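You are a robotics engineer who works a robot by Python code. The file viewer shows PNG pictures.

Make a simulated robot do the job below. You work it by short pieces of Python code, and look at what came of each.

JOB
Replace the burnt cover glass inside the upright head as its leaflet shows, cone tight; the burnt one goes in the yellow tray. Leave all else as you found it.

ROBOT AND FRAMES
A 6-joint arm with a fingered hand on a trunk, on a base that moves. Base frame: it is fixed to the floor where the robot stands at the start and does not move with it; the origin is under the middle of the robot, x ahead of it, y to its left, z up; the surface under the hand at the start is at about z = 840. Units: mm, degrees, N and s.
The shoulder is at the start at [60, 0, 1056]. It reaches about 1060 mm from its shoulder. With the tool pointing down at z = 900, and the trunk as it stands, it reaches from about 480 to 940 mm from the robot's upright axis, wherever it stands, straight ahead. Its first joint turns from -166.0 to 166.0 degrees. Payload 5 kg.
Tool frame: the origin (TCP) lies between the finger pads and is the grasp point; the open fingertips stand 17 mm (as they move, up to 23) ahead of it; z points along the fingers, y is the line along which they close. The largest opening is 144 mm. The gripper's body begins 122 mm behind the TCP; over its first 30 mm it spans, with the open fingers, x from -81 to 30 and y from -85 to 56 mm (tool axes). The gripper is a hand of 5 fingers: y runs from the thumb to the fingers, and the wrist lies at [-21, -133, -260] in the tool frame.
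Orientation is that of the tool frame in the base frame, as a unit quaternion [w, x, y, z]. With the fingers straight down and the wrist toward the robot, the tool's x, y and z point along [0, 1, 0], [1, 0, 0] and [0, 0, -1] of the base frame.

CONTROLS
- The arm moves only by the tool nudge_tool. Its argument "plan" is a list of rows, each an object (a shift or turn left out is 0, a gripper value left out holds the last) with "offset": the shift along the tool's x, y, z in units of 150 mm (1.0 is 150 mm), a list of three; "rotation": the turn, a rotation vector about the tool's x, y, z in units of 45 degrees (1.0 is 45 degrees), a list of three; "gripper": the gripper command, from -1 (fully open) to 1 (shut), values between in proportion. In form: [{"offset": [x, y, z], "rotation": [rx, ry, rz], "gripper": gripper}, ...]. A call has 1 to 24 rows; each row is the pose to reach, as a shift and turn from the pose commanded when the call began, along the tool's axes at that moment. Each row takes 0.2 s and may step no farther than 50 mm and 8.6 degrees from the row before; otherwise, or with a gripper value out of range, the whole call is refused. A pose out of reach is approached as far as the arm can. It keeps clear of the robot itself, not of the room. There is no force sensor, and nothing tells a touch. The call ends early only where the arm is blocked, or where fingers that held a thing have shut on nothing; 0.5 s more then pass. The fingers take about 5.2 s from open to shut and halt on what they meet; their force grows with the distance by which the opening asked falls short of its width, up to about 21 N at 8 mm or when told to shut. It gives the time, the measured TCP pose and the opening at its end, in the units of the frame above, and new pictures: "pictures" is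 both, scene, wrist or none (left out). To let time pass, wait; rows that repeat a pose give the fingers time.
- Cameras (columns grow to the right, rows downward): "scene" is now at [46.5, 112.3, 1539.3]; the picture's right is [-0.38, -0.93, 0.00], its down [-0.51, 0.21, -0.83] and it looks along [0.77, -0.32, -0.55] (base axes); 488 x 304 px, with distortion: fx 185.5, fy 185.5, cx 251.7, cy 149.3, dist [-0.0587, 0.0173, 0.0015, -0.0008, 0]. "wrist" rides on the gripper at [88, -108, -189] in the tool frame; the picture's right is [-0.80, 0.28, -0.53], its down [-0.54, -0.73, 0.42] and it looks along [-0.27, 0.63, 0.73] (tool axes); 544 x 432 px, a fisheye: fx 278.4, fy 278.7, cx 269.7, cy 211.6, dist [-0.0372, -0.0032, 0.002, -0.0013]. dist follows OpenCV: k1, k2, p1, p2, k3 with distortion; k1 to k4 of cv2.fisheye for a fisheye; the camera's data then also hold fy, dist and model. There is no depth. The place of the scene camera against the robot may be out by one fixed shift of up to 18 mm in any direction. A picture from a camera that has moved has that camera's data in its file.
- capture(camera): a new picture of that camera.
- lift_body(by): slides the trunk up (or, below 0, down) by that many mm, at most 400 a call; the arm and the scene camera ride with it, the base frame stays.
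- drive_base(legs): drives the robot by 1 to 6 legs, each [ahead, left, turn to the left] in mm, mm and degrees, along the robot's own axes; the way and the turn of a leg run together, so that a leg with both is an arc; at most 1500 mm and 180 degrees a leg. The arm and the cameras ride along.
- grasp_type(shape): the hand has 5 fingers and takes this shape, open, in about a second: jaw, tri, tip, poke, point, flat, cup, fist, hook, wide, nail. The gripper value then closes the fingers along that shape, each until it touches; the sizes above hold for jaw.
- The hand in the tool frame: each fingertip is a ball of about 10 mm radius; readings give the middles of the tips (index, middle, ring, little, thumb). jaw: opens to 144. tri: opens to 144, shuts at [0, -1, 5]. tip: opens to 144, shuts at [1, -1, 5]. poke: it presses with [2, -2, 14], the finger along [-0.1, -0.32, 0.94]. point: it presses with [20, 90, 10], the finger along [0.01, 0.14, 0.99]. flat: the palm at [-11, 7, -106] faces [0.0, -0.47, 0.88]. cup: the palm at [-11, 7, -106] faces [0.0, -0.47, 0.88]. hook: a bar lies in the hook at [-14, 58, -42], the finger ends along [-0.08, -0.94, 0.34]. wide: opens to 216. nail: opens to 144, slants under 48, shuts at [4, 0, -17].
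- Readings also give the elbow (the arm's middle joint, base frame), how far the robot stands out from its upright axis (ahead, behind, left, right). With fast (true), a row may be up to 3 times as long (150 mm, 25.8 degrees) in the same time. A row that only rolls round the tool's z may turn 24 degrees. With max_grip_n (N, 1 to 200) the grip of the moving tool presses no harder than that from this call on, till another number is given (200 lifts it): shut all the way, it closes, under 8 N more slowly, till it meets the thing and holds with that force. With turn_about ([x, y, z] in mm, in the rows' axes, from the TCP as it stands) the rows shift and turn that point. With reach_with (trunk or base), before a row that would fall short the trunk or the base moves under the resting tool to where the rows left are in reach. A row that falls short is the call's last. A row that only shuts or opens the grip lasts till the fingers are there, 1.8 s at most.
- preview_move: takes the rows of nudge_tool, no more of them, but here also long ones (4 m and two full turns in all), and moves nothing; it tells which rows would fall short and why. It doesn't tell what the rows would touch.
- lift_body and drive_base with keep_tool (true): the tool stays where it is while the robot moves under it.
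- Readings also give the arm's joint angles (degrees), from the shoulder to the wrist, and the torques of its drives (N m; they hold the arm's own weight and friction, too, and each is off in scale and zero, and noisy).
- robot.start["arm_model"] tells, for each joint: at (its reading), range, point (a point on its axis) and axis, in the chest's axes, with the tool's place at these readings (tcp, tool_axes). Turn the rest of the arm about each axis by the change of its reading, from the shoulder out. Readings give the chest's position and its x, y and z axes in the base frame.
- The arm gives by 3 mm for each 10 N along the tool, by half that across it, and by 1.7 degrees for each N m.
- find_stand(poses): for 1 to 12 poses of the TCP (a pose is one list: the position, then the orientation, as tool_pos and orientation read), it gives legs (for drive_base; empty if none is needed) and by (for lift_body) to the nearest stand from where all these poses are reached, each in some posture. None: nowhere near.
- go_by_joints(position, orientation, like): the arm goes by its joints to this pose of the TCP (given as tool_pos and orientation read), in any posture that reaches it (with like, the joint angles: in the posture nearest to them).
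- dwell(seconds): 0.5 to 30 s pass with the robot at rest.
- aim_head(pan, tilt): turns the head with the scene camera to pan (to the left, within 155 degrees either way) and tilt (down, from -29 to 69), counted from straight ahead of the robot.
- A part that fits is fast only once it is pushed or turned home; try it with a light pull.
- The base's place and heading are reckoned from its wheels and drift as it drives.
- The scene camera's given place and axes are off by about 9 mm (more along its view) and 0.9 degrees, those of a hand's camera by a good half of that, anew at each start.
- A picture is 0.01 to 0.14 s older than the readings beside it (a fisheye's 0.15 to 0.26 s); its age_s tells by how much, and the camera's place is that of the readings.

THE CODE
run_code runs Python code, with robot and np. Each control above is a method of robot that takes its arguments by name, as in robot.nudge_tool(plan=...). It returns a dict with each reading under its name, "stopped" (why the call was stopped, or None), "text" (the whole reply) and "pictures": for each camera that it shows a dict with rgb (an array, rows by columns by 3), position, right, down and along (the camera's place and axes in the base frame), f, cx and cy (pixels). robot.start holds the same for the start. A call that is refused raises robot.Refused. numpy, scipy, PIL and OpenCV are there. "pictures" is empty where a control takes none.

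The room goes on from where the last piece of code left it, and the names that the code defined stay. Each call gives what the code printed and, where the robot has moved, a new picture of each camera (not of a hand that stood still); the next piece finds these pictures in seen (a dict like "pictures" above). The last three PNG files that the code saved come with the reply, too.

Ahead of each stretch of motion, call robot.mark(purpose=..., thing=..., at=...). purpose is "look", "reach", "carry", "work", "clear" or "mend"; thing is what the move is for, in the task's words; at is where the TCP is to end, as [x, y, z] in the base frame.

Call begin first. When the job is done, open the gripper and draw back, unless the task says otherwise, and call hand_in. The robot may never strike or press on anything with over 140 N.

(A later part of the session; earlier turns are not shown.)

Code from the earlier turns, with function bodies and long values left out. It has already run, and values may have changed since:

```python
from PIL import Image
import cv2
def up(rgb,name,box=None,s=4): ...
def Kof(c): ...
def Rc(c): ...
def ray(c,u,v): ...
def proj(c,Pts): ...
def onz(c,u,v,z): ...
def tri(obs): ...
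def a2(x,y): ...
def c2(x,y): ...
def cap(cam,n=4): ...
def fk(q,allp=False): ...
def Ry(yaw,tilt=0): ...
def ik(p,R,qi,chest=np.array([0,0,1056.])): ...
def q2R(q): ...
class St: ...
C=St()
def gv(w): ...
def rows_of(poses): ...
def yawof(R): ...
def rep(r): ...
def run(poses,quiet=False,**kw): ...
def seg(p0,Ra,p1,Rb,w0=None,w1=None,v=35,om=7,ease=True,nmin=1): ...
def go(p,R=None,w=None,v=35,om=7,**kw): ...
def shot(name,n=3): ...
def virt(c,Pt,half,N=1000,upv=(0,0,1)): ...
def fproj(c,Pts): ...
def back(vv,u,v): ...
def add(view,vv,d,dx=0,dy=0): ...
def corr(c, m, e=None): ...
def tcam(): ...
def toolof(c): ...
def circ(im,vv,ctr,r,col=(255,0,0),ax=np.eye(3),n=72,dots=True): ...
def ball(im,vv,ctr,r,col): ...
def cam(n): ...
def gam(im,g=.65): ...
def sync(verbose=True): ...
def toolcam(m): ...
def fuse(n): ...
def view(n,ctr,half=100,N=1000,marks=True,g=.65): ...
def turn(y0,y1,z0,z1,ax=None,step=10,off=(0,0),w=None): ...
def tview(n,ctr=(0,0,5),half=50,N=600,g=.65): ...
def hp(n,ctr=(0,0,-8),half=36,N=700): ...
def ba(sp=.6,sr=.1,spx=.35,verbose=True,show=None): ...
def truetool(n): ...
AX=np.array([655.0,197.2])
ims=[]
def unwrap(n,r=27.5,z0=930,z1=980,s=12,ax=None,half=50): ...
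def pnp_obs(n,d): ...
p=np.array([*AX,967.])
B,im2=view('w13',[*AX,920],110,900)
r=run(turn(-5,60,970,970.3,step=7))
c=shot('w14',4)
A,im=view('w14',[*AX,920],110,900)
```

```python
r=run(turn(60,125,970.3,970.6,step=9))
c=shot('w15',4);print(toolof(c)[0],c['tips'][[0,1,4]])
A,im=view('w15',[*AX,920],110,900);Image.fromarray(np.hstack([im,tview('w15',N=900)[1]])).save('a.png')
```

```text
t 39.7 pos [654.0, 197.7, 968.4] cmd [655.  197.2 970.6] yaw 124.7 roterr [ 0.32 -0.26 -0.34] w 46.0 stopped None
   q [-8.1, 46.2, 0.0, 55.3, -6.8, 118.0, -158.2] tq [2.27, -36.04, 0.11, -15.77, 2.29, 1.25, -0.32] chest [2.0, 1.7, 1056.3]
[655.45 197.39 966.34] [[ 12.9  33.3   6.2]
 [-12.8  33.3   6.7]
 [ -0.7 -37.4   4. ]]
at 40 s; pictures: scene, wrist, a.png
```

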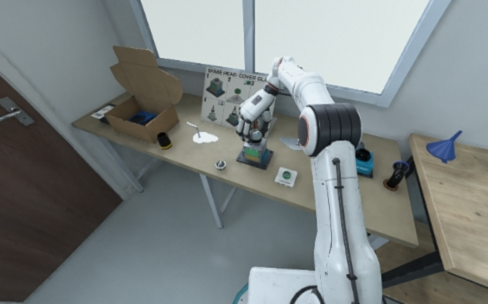

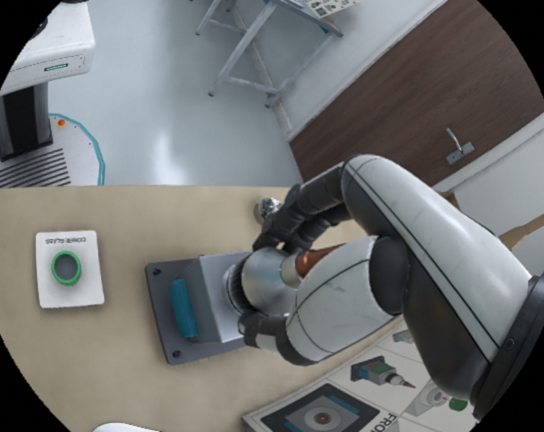

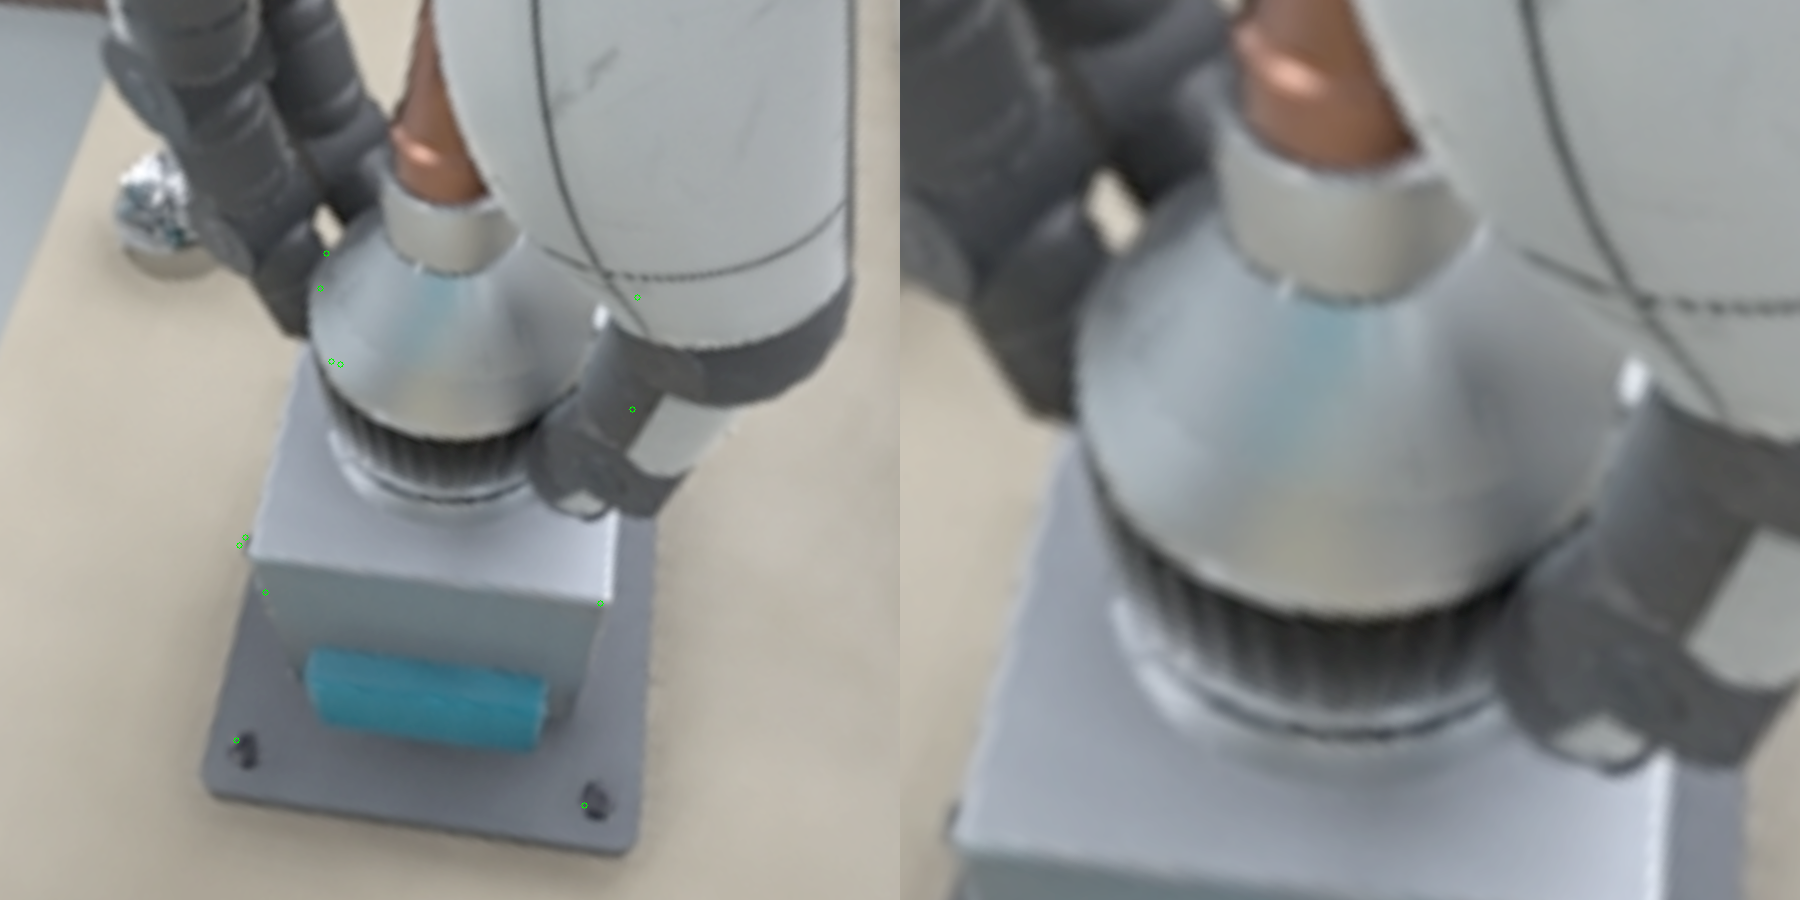

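```python
robot.mark(purpose="reach",thing="cone",at=[*AX,967.5])
p=np.array([*AX,967.5])
r=run([(p,C.R,None),(p,C.R,74),(p,C.R,74)])
assert r['width']>68
c=shot('w16',3)
r=run(turn(125,-95,967.5,967.5,step=12))
robot.mark(purpose="work",thing="cone",at=[*AX,971])
r=run([(p,C.R,0),(p,C.R,0)])
print(np.array(r['fingertips'])[[0,1,4]])
c=shot('w17',4)
r=run(turn(-95,-5,967.5,970.8,step=8))
c=shot('w18',4);print(toolof(c)[0],c['tips'][[0,1,4]])
A,im=view('w17',[*AX,920],110,900);B,im2=view('w18',[*AX,920],110,900);Image.fromarray(np.hstack([im,im2])).save('a.png')
Image.fromarray(np.hstack([tview(n,N=800)[1] for n in('w17','w18')])).save('b.png')
```

```text
t 41.7 pos [655.1, 196.9, 967.6] cmd [655.  197.2 967.5] yaw 125.3 roterr [0.11 0.03 0.28] w 74.3 stopped None
   q [-8.2, 46.9, 0.0, 54.2, -7.6, 119.1, -158.8] tq [1.12, -33.59, 0.01, -13.13, 2.27, 1.6, -0.12] chest [2.0, 1.6, 1056.3]
t 46.3 pos [655.0, 198.0, 967.1] cmd [655.  197.2 967.5] yaw -94.9 roterr [-0.01 -0.23  0.07] w 74.8 stopped None
   q [-29.6, 41.4, 0.0, 63.3, -70.8, 119.9, 85.8] tq [1.74, -31.59, 0.43, -12.89, -1.47, -0.29, -0.24] chest [1.9, 2.1, 1056.3]
t 48.4 pos [654.9, 197.8, 966.8] cmd [655.  197.2 967.5] yaw -94.8 roterr [0.   0.   0.19] w 48.6 stopped None
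   q [-29.5, 41.4, 0.0, 63.3, -70.8, 119.9, 85.6] tq [1.44, -33.5, 0.27, -12.51, -1.41, -0.41, -0.17] chest [1.8, 2.1, 1056.3]
[[ 13.8  33.5   5.8]
 [-12.6  33.3   5.5]
 [ -0.3 -35.5   3.9]]
t 51.4 pos [655.8, 197.8, 968.7] cmd [655.  197.2 970.8] yaw -4.9 roterr [0.09 0.24 0.06] w 47.6 stopped None
   q [-22.0, 12.9, 0.0, 105.7, -40.5, 36.6, 39.9] tq [1.46, -29.39, 0.23, -19.38, -0.58, -2.37, -0.07] chest [1.9, 1.7, 1056.2]
[655.66 197.   968.35] [[ 13.8  33.5   5.8]
 [-12.6  33.3   5.5]
 [ -0.3 -35.5   3.9]]
at 51 s; pictures: scene, wrist, a.png, b.png
```

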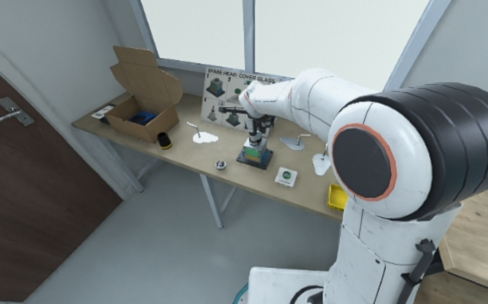

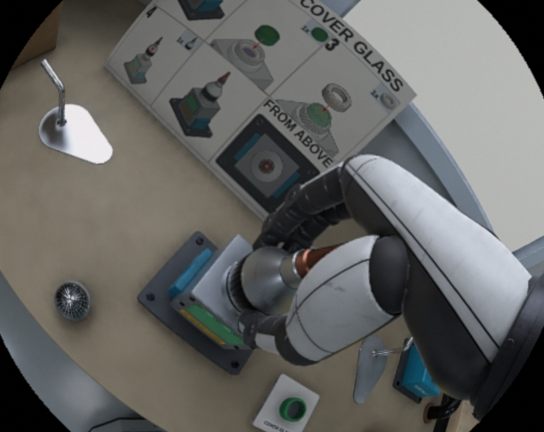

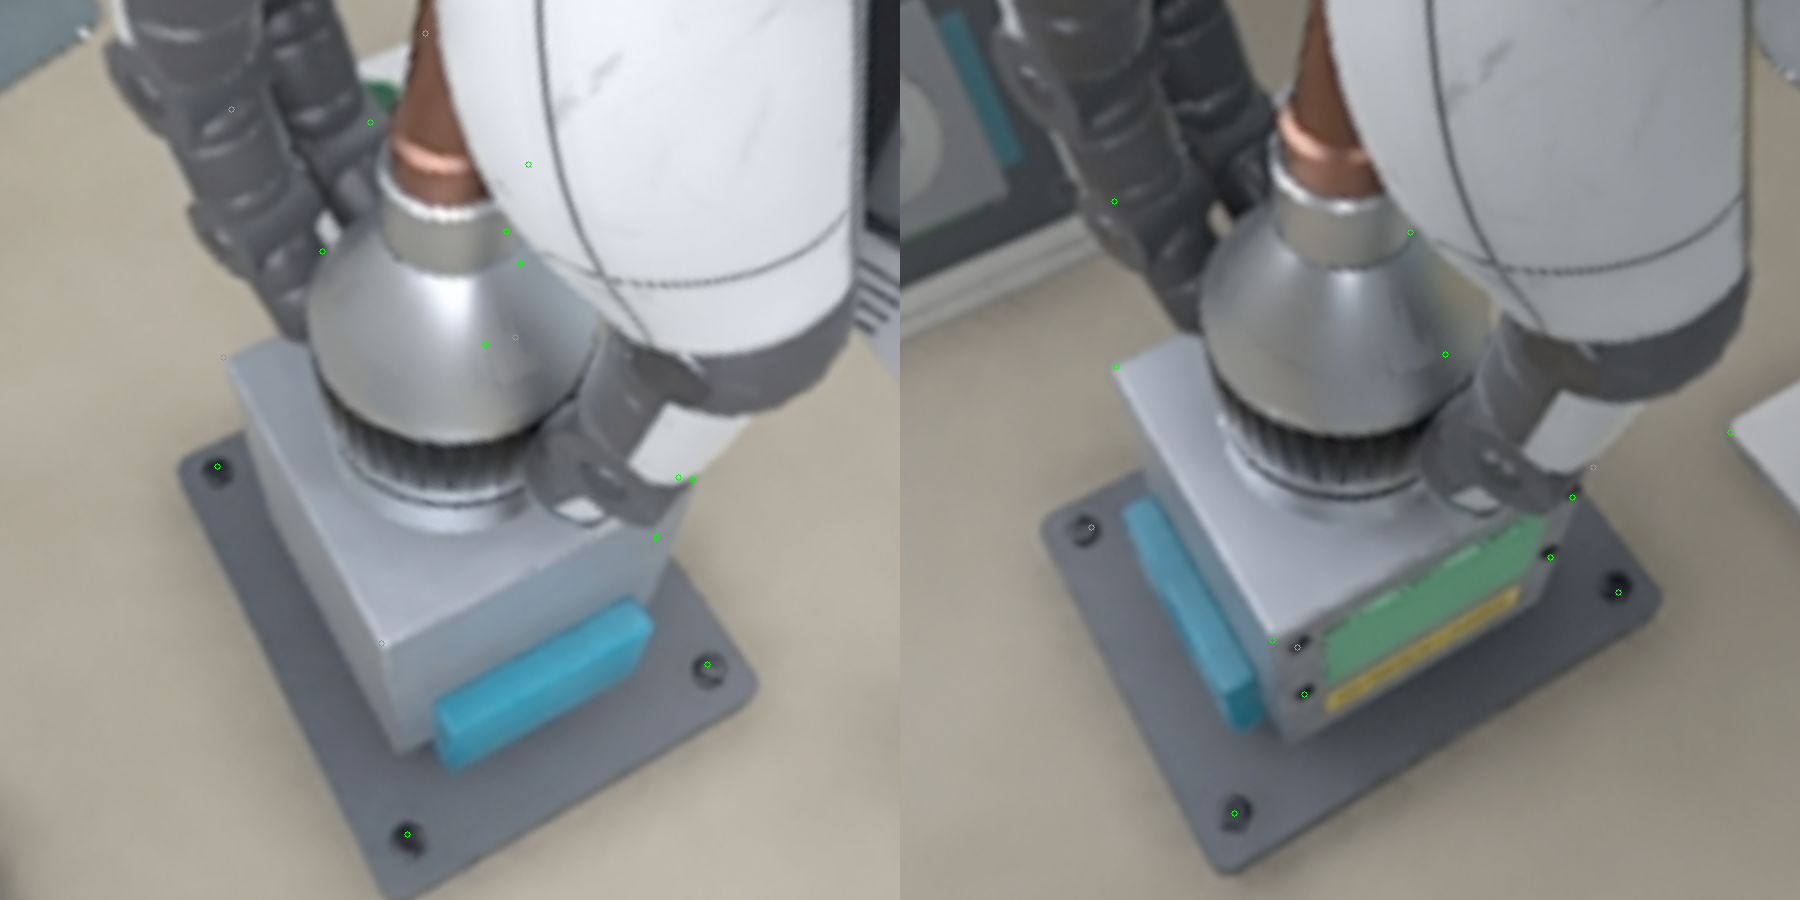

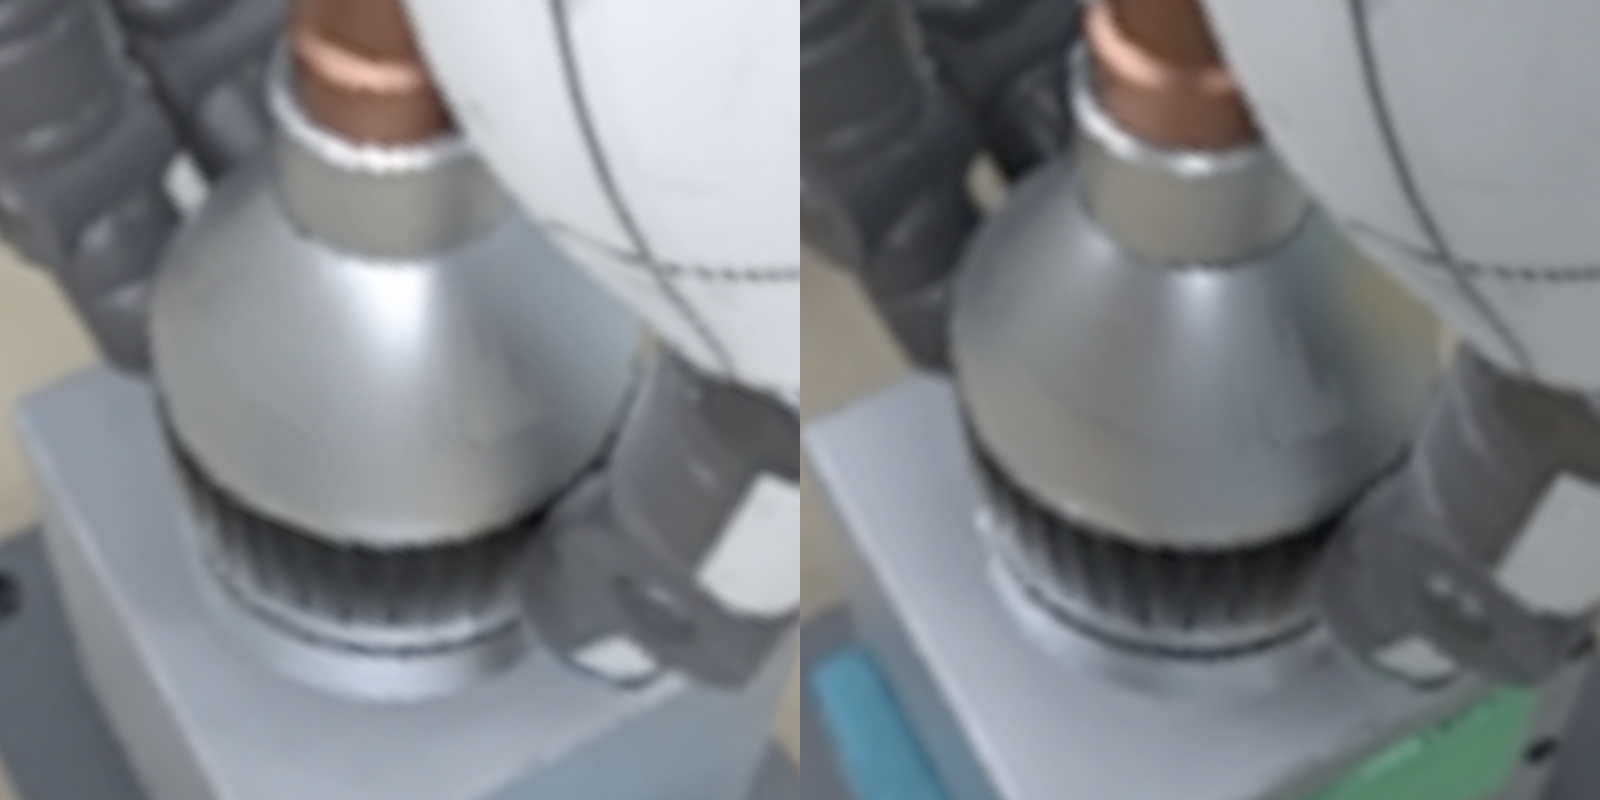

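```python
y=-5
for i,y1 in enumerate((60,125)):
    r=run(turn(y,y1,C.p[2],C.p[2]+.3,step=7 if y<50 else 9));y=y1
    n='w19_%d'%i;c=shot(n,4);zz=(toolof(c)[0][2]+c['tp'][2])/2;print(y,zz-C.p[2],c['tips'][[0,1,4]])
    if zz-C.p[2]>-1.4 or r['stopped']: break
A,im=view(n,[*AX,920],110,900);Image.fromarray(np.hstack([im,tview(n,N=900)[1]])).save('a.png')
```

```text
t 53.9 pos [656.0, 197.8, 969.2] cmd [655.  197.2 971.1] yaw 60.1 roterr [0.   0.   0.09] w 47.5 stopped None
   q [-7.3, 20.9, 0.0, 94.7, 25.8, 55.5, -91.2] tq [3.11, -33.22, -0.07, -20.32, 2.19, -0.63, -0.27] chest [2.0, 1.9, 1056.2]
60 -2.283935540255925 [[ 13.8  33.5   5.8]
 [-12.6  33.3   5.5]
 [ -0.3 -35.5   3.9]]
t 56.2 pos [656.4, 197.0, 968.9] cmd [655.  197.2 971.4] yaw 125.2 roterr [ 0.1  -0.33  0.17] w 47.1 stopped None
   q [-8.2, 46.5, 0.0, 54.6, -7.4, 118.6, -158.6] tq [2.18, -37.28, 0.45, -16.21, 2.63, 1.72, -0.28] chest [2.1, 1.8, 1056.3]
125 -2.776234304323225 [[ 13.8  33.5   5.8]
 [-12.6  33.3   5.5]
 [ -0.3 -35.5   3.9]]
at 56 s; pictures: scene, wrist, a.png
```

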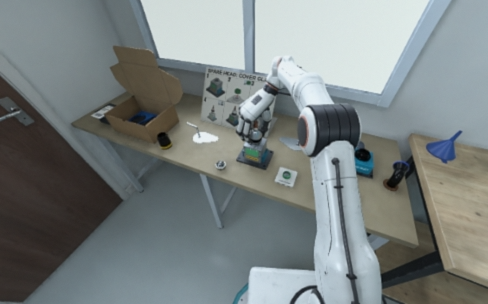

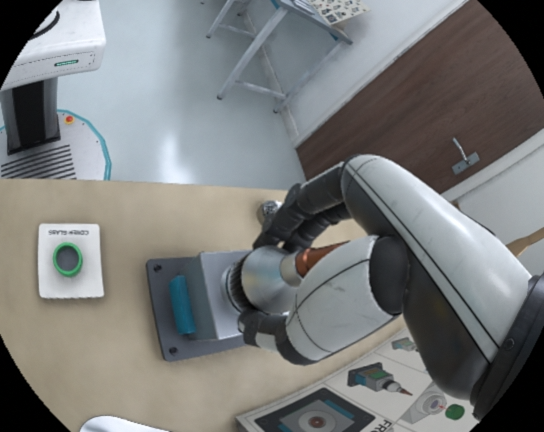

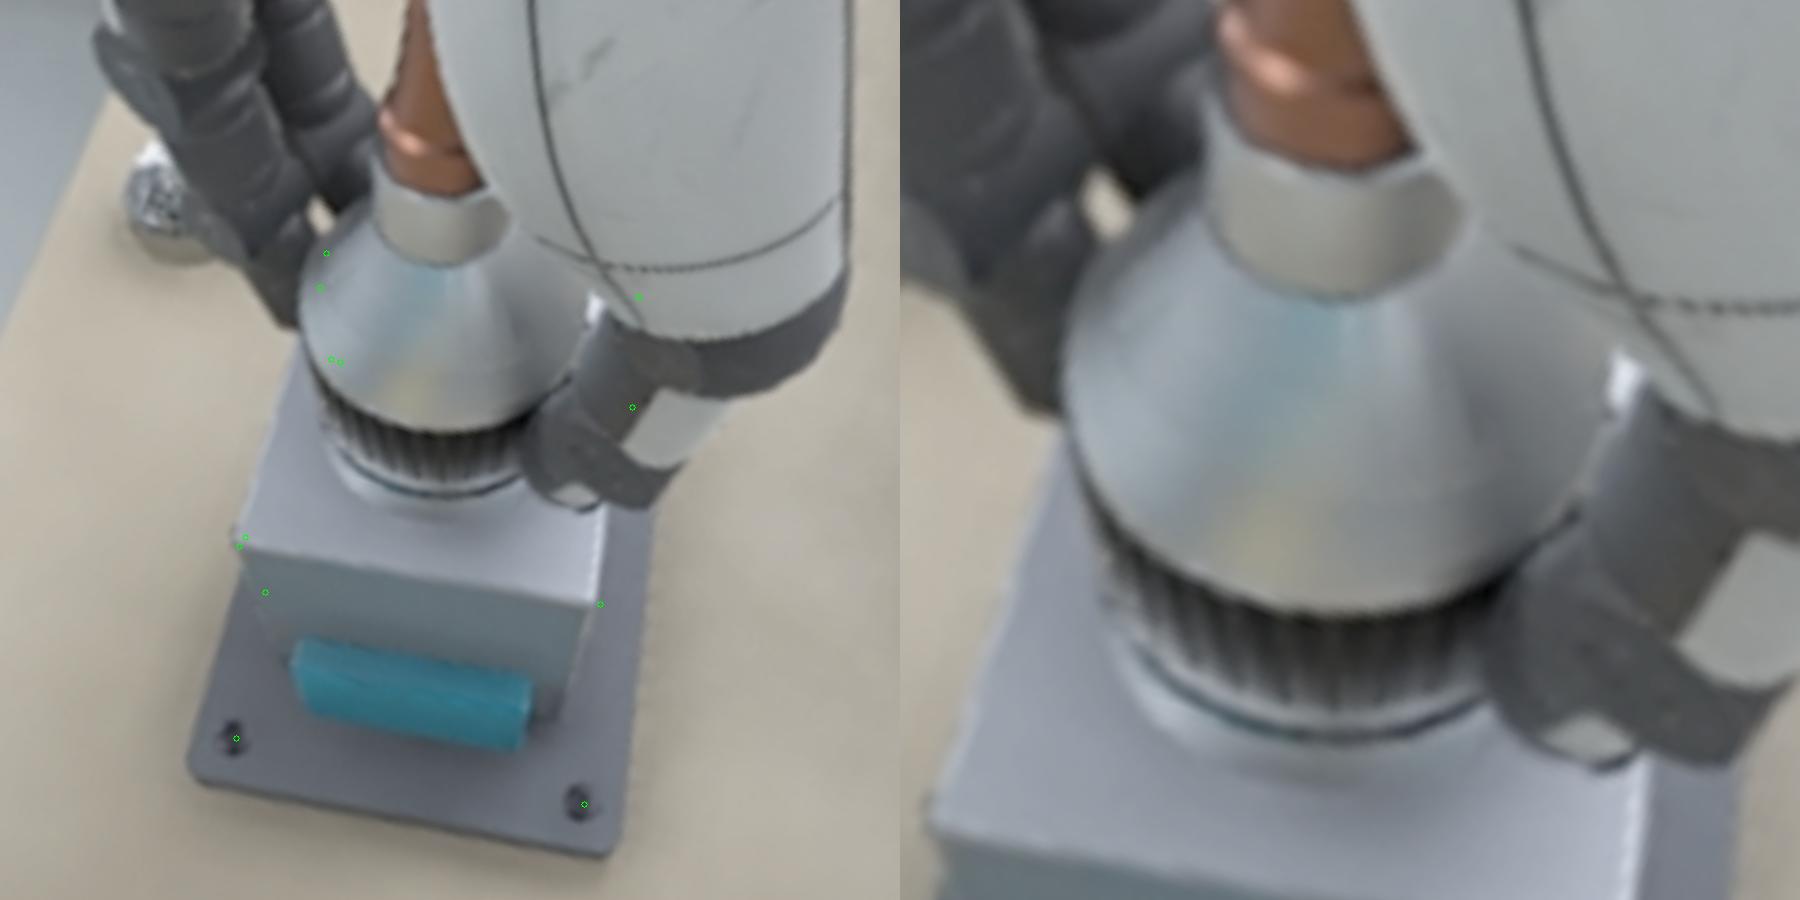

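```python
r=run([(C.p+[0,0,1.5],C.R,None),(C.p+[0,0,3],C.R,None)])
n='w20';c=shot(n,4);zz=(toolof(c)[0][2]+c['tp'][2])/2;print(zz,zz-C.p[2],c['tips'][[0,1,4]])
A,im=view(n,[*AX,920],110,900);Image.fromarray(np.hstack([im,tview(n,N=900)[1]])).save('a.png')
```

```text
t 56.6 pos [656.3, 196.9, 969.3] cmd [655.  197.2 974.4] yaw 125.0 roterr [-0.11 -0.03  0.02] w 47.1 stopped None
   q [-8.2, 46.5, 0.0, 54.4, -7.6, 119.0, -158.5] tq [2.11, -40.75, 0.31, -18.85, 3.02, 2.52, -0.11] chest [2.5, 1.5, 1055.3]
969.2638734075434 -5.136126592456435 [[ 13.8  33.5   5.8]
 [-12.6  33.3   5.5]
 [ -0.3 -35.5   3.9]]
at 57 s; pictures: scene, wrist, a.png
```

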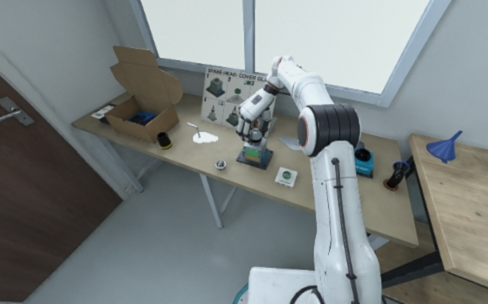

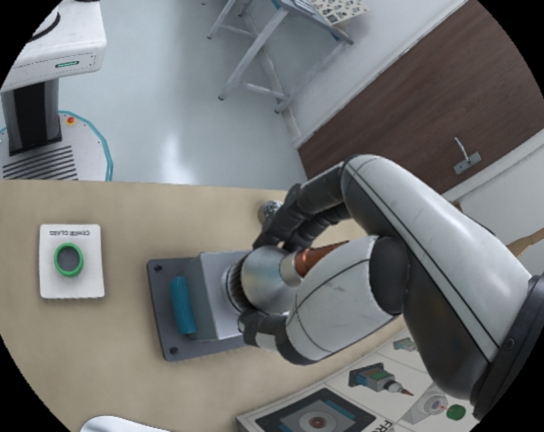

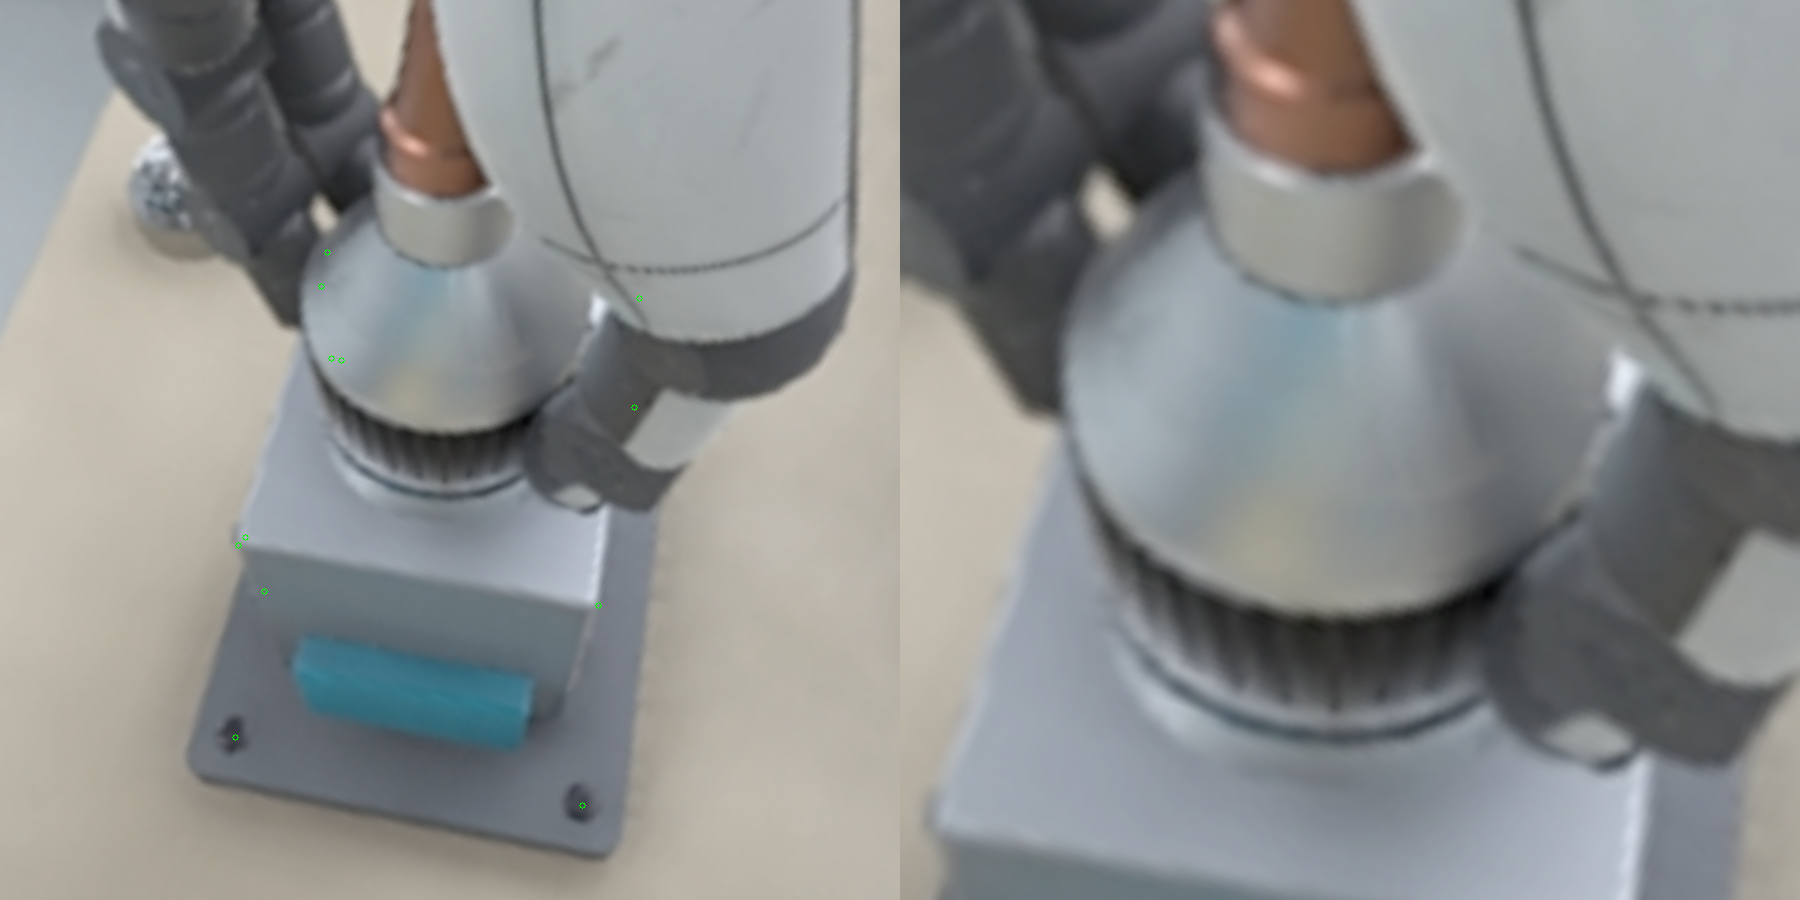

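```python
robot.mark(purpose="reach",thing="cone",at=[*AX,968.5])
p=np.array([*AX,968.5])
r=run([(p,C.R,None),(p,C.R,74),(p,C.R,74)])
assert r['width']>68
r=run(turn(125,-95,968.5,968.5,step=12))
robot.mark(purpose="work",thing="cone",at=[*AX,972])
r=run([(p,C.R,0),(p,C.R,0)])
print(np.array(r['fingertips'])[[0,1,4]])
c=shot('w21',4)
y=-95
for i,y1 in enumerate((-25,50,125)):
    r=run(turn(y,y1,C.p[2],C.p[2]+(3.5 if i==0 else .3),step=7.5));y=y1
    n='w22_%d'%i;c=shot(n,4);zz=(toolof(c)[0][2]+c['tp'][2])/2;print(y,zz-C.p[2],c['tips'][[0,1,4]])
    if zz-C.p[2]>-1.6 or r['stopped']: break
A,im=view(n,[*AX,920],110,900);Image.fromarray(np.hstack([im,tview(n,N=900)[1]])).save('a.png')
```

```text
t 58.7 pos [656.0, 196.7, 968.7] cmd [655.  197.2 968.5] yaw 124.9 roterr [-0.07  0.22 -0.09] w 74.4 stopped None
   q [-8.2, 46.8, 0.0, 54.1, -7.7, 119.1, -158.3] tq [1.83, -34.12, 0.21, -12.29, 2.27, 1.73, -0.18] chest [2.8, 0.3, 1056.0]
t 63.3 pos [654.8, 196.3, 967.8] cmd [655.  197.2 968.5] yaw -95.0 roterr [-0.1   0.23 -0.04] w 74.5 stopped None
   q [-29.5, 41.8, 0.0, 62.7, -71.4, 120.9, 85.1] tq [1.47, -32.14, 0.03, -13.88, -1.46, -0.3, -0.2] chest [2.7, 0.8, 1056.0]
t 65.4 pos [654.8, 195.8, 967.6] cmd [655.  197.2 968.5] yaw -95.0 roterr [-0.1   0.35 -0.04] w 46.3 stopped None
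   q [-29.5, 41.8, 0.0, 62.6, -71.4, 120.9, 84.8] tq [1.19, -33.21, 0.75, -14.0, -1.21, -0.52, -0.29] chest [2.6, 0.7, 1056.0]
[[ 13.7  31.9   6.3]
 [-11.4  32.2   5.5]
 [  0.  -36.6   3.9]]
t 68.0 pos [656.1, 196.7, 968.5] cmd [655.  197.2 972. ] yaw -25.0 roterr [-0.44  0.26 -0.  ] w 45.3 stopped None
   q [-26.7, 16.5, 0.0, 100.8, -55.5, 53.6, 62.5] tq [-0.01, -29.82, 0.15, -17.23, -1.19, -1.26, -0.09] chest [2.7, 0.4, 1055.9]
-25 -3.5116907844587786 [[ 13.7  31.9   6.3]
 [-12.3  32.4   6.2]
 [  1.3 -36.    4.1]]
t 70.7 pos [655.9, 197.3, 969.2] cmd [655.  197.2 972.3] yaw 50.0 roterr [ 0.03 -0.25  0.01] w 45.7 stopped None
   q [-8.7, 17.8, 0.0, 99.0, 26.3, 46.5, -78.4] tq [1.5, -31.54, 0.13, -17.43, 2.03, -0.19, -0.04] chest [2.9, 0.5, 1055.9]
50 -2.7663666500576483 [[ 12.7  33.    5.5]
 [-12.3  32.4   6.2]
 [  2.6 -35.3   4.1]]
t 73.3 pos [655.7, 197.3, 969.7] cmd [655.  197.2 972.6] yaw 125.0 roterr [0.07 0.14 0.02] w 45.7 stopped None
   q [-8.2, 46.6, 0.0, 54.3, -7.5, 119.2, -158.5] tq [2.45, -39.66, -0.08, -17.05, 2.86, 1.97, -0.16] chest [3.1, 0.5, 1056.0]
125 -2.9614454486650175 [[ 13.   32.    5.9]
 [-12.8  32.3   5. ]
 [  0.3 -35.4   3.9]]
at 73 s; pictures: scene, wrist, a.png
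```

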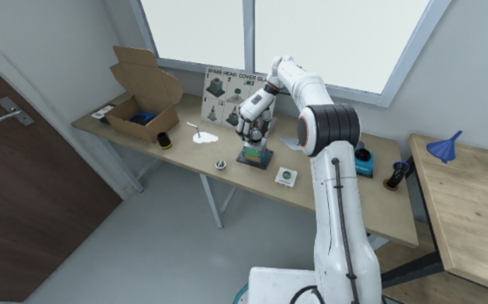

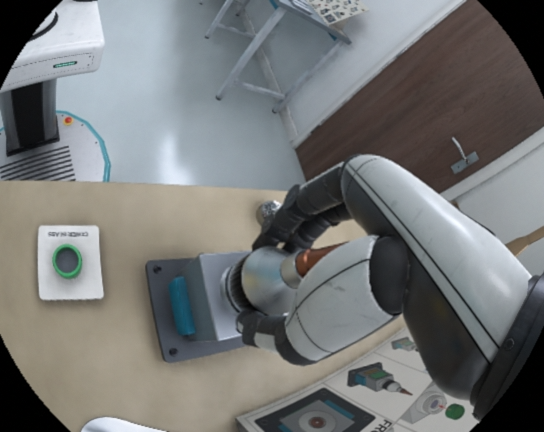

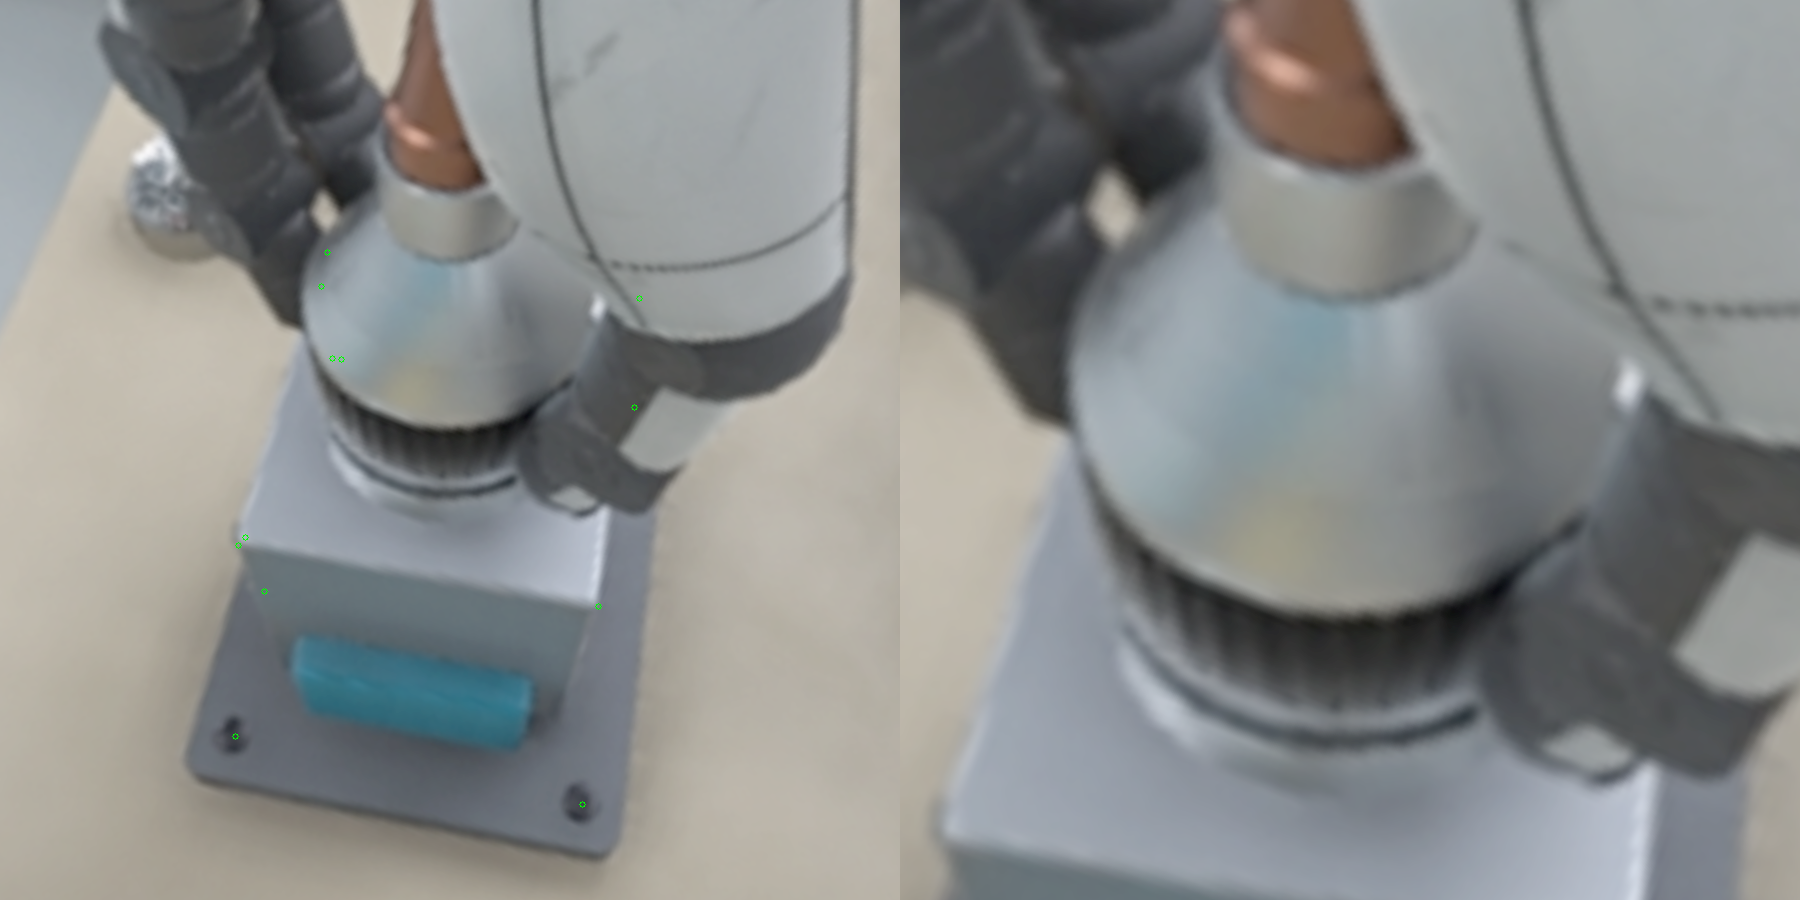

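```python
ims=[];
import numpy as np
for n in ('w8','w15','w19_1','w22_2'):
    vv,im=tview(n,(17,-21,15),18,450);ims.append(im)
    g=vv['rgb'].astype(float).mean(2)[:,195:255].mean(1)
    print(n,np.round(g[190:330:7]).astype(int))
ims2=[tview(n,(17,-21,15),18,450)[1] for n in ('w5','w12','w17','w21')]
Image.fromarray(np.vstack([np.hstack(ims),np.hstack(ims2)])).save('a.png')
```

```text
w8 [30 33 37 41 47 58 72 80 73 57 54 67 82 88 87 84 81 80 81 82]
w15 [35 39 43 49 57 71 86 93 81 56 46 63 86 96 93 89 86 85 84 85]
w19_1 [33 37 41 46 56 70 83 86 74 56 46 53 69 82 86 85 83 81 79 79]
w22_2 [34 38 42 46 54 68 83 93 87 68 49 44 55 74 91 98 98 95 93 91]
at 73 s; pictures: a.png
```

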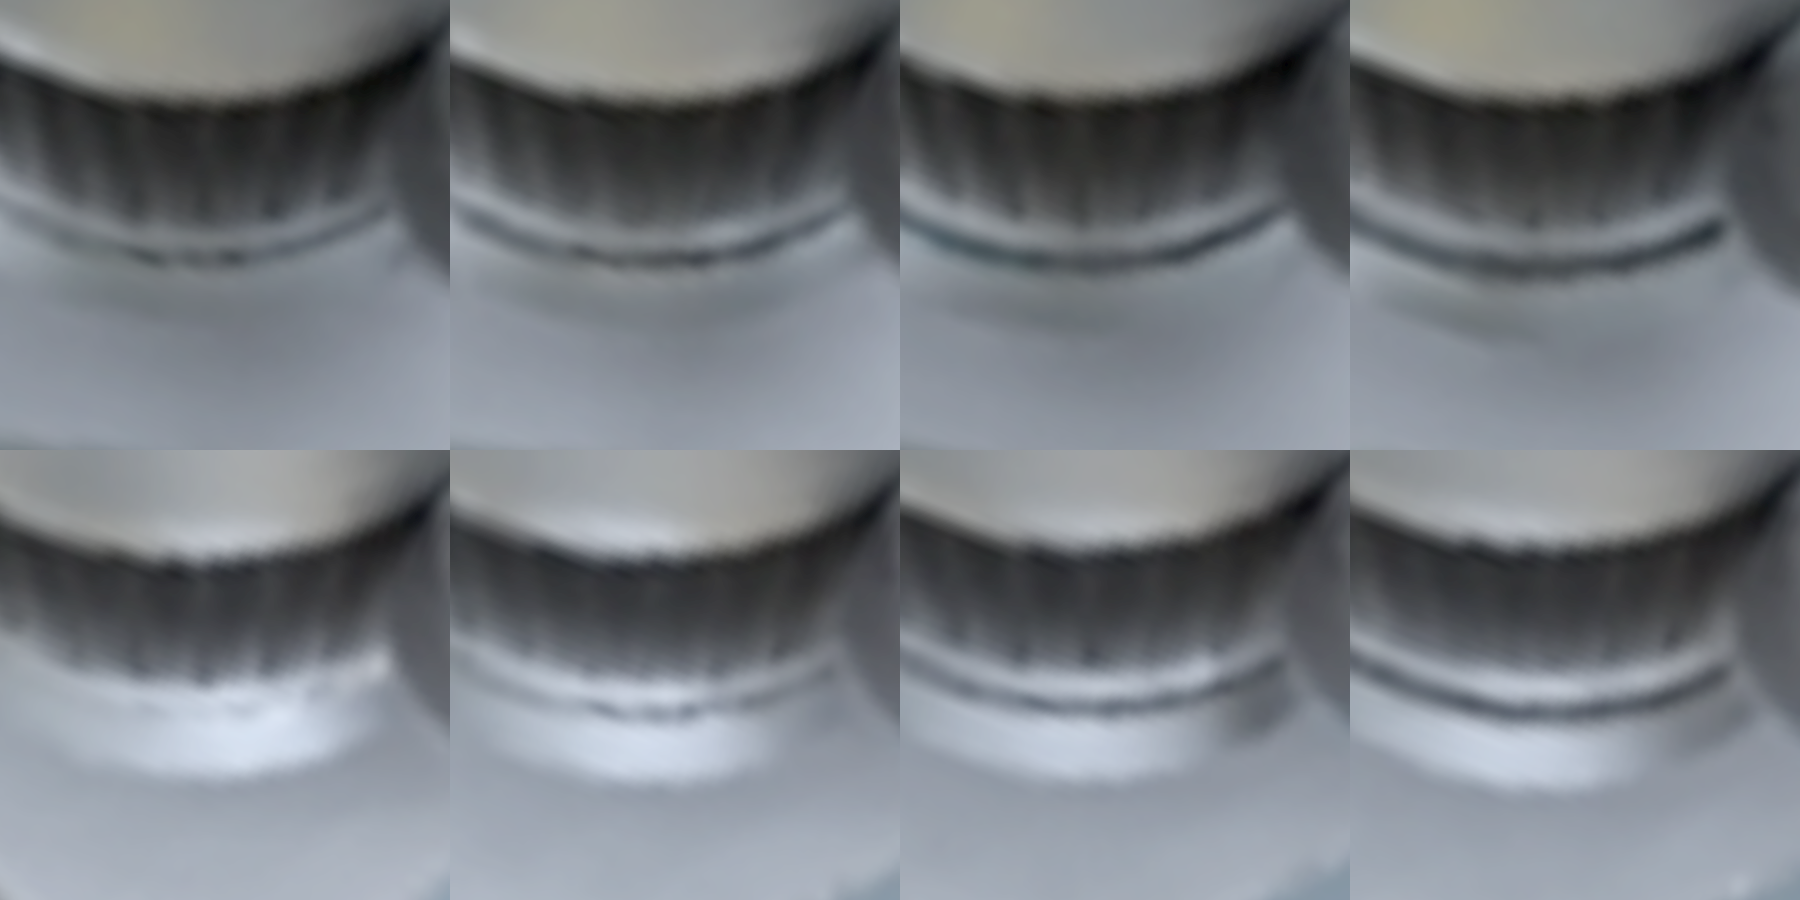

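```python
TOT=895
def unscrew(zg,tag):
    global TOT
    robot.mark(purpose="reach",thing="cone",at=[*AX,zg])
    p=np.array([*AX,zg])
    r=run([(p,C.R,None),(p,C.R,74),(p,C.R,74)],quiet=True)
    assert r['width']>68
    r=run(turn(125,-100,zg,zg,step=12),quiet=True);assert not r['stopped']
    robot.mark(purpose="work",thing="cone",at=[*AX,zg+4])
    r=run([(p,C.R,0),(p,C.R,0)]);assert 40<r['width']<56
    y=-100
    for i,y1 in enumerate((-10,60,125)):
        r=run(turn(y,y1,C.p[2],C.p[2]+(3.5 if i==0 else .3),step=8));TOT+=y1-y;y=y1
        n=tag+'_%d'%i;c=shot(n,4);zz=(toolof(c)[0][2]+c['tp'][2])/2;print('TOT',TOT,y,zz-C.p[2])
        if zz-C.p[2]>-1.6 or r['stopped']: return n,True
    return n,False
n,free=unscrew(969.3,'w23')
A,im=view(n,[*AX,920],110,900);Image.fromarray(np.hstack([im,tview(n,N=900)[1]])).save('a.png')
```

```text
t 81.9 pos [654.4, 198.0, 968.1] cmd [655.  197.2 969.3] yaw -100.0 roterr [-0.22  0.13  0.02] w 47.3 stopped None
   q [-29.1, 43.8, 0.0, 59.2, -73.0, 126.1, 85.0] tq [1.83, -33.14, 0.0, -12.48, -1.33, -0.39, -0.08] chest [2.6, 0.8, 1056.0]
t 84.9 pos [655.1, 196.4, 970.2] cmd [655.  197.2 972.8] yaw -10.0 roterr [-0.18 -0.15  0.02] w 46.1 stopped None
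   q [-23.4, 13.2, 0.0, 105.1, -46.3, 40.2, 48.0] tq [2.32, -29.76, 0.18, -19.9, -1.11, -2.32, -0.02] chest [2.5, 0.5, 1055.9]
TOT 985 -10 -2.5198789897308416
t 87.2 pos [655.3, 196.4, 971.2] cmd [655.  197.2 973.1] yaw 59.9 roterr [-0.2  -0.3  -0.13] w 45.1 stopped None
   q [-7.4, 20.5, 0.0, 94.9, 25.6, 55.2, -90.8] tq [3.16, -32.07, -0.34, -18.73, 2.25, 0.19, -0.01] chest [3.1, 0.5, 1055.9]
TOT 1055 60 -2.151220234098446
t 90.3 pos [654.6, 196.6, 973.4] cmd [655.  197.2 973.4] yaw 125.0 roterr [0.   0.   0.02] w 45.1 stopped None
   q [-8.2, 46.5, 0.0, 54.0, -7.8, 119.7, -158.6] tq [2.49, -35.17, -0.12, -13.53, 2.15, 1.95, 0.04] chest [3.0, 0.4, 1056.0]
TOT 1120 125 -0.6812762345850842
at 90 s; pictures: scene, wrist, a.png
```

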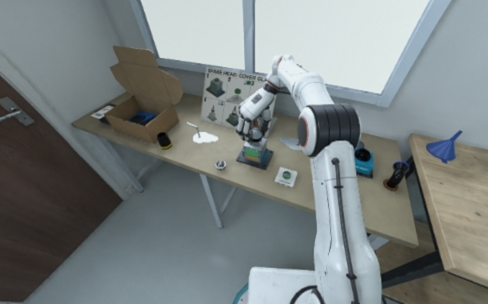

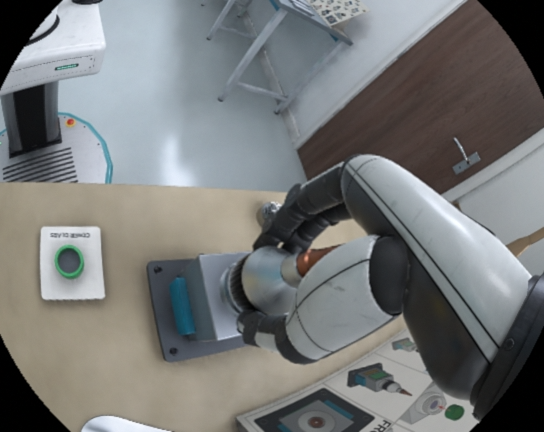

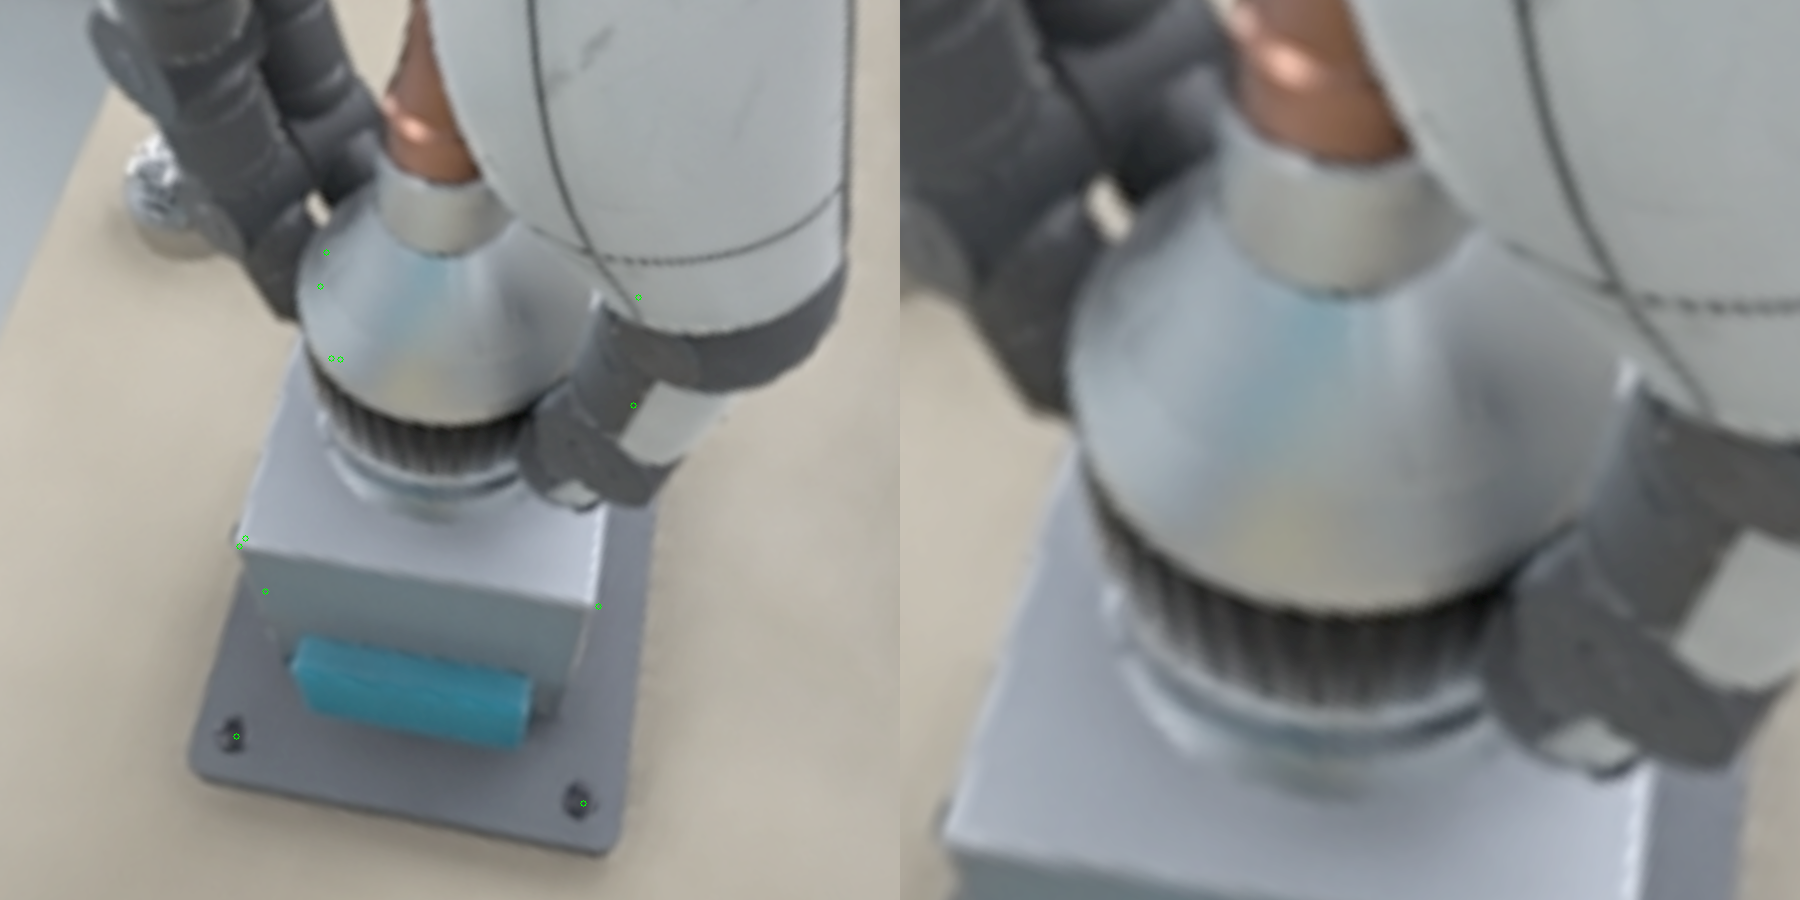

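```python
def ortho(n,z=843,x0=380,x1=900,y0=-300,y1=520,s=1.2):
    c=cam(n) if isinstance(n,str) else n
    xs=np.arange(x1,x0,-1/s);ys=np.arange(y1,y0,-1/s);yy,xx=np.meshgrid(ys,xs)
    uv=fproj(c,np.c_[xx.ravel(),yy.ravel(),np.full(xx.size,z)]).astype(np.float32).reshape(*xx.shape,2)
    im=gam(cv2.remap(c['rgb'],uv[...,0],uv[...,1],cv2.INTER_CUBIC))
    for x in range(int(np.ceil(x0/100)*100),x1,100):
        for y in range(int(np.ceil(y0/100)*100),y1,100):
            pt=(int((y1-y)*s),int((x1-x)*s));cv2.circle(im,pt,2,(255,0,0),-1);cv2.putText(im,'%d,%d'%(x,y),pt,0,.35,(255,0,0))
    return im
Image.fromarray(np.vstack([ortho('w1'),ortho('w0')])).save('b.png')
robot.mark(purpose="carry",thing="cone",at=[700,340,862])
r=run([(np.array([*AX,z]),C.R,None) for z in (976,980,985,991,998,1006,1015,1022)])
n='w24';c=shot(n,5)
A,im=view(n,[*AX,960],90,1000);Image.fromarray(im).save('a.png')
```

```text
t 92.5 pos [654.3, 197.3, 1022.1] cmd [ 655.   197.2 1022. ] yaw 125.0 roterr [-0.03  0.11  0.02] w 45.1 stopped None
   q [-8.2, 46.2, 0.0, 47.7, -12.6, 128.6, -160.3] tq [1.43, -34.09, -0.59, -14.29, 2.33, 1.83, -0.12] chest [2.9, 0.3, 1056.0]
at 93 s; pictures: scene, wrist, b.png, a.png
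```

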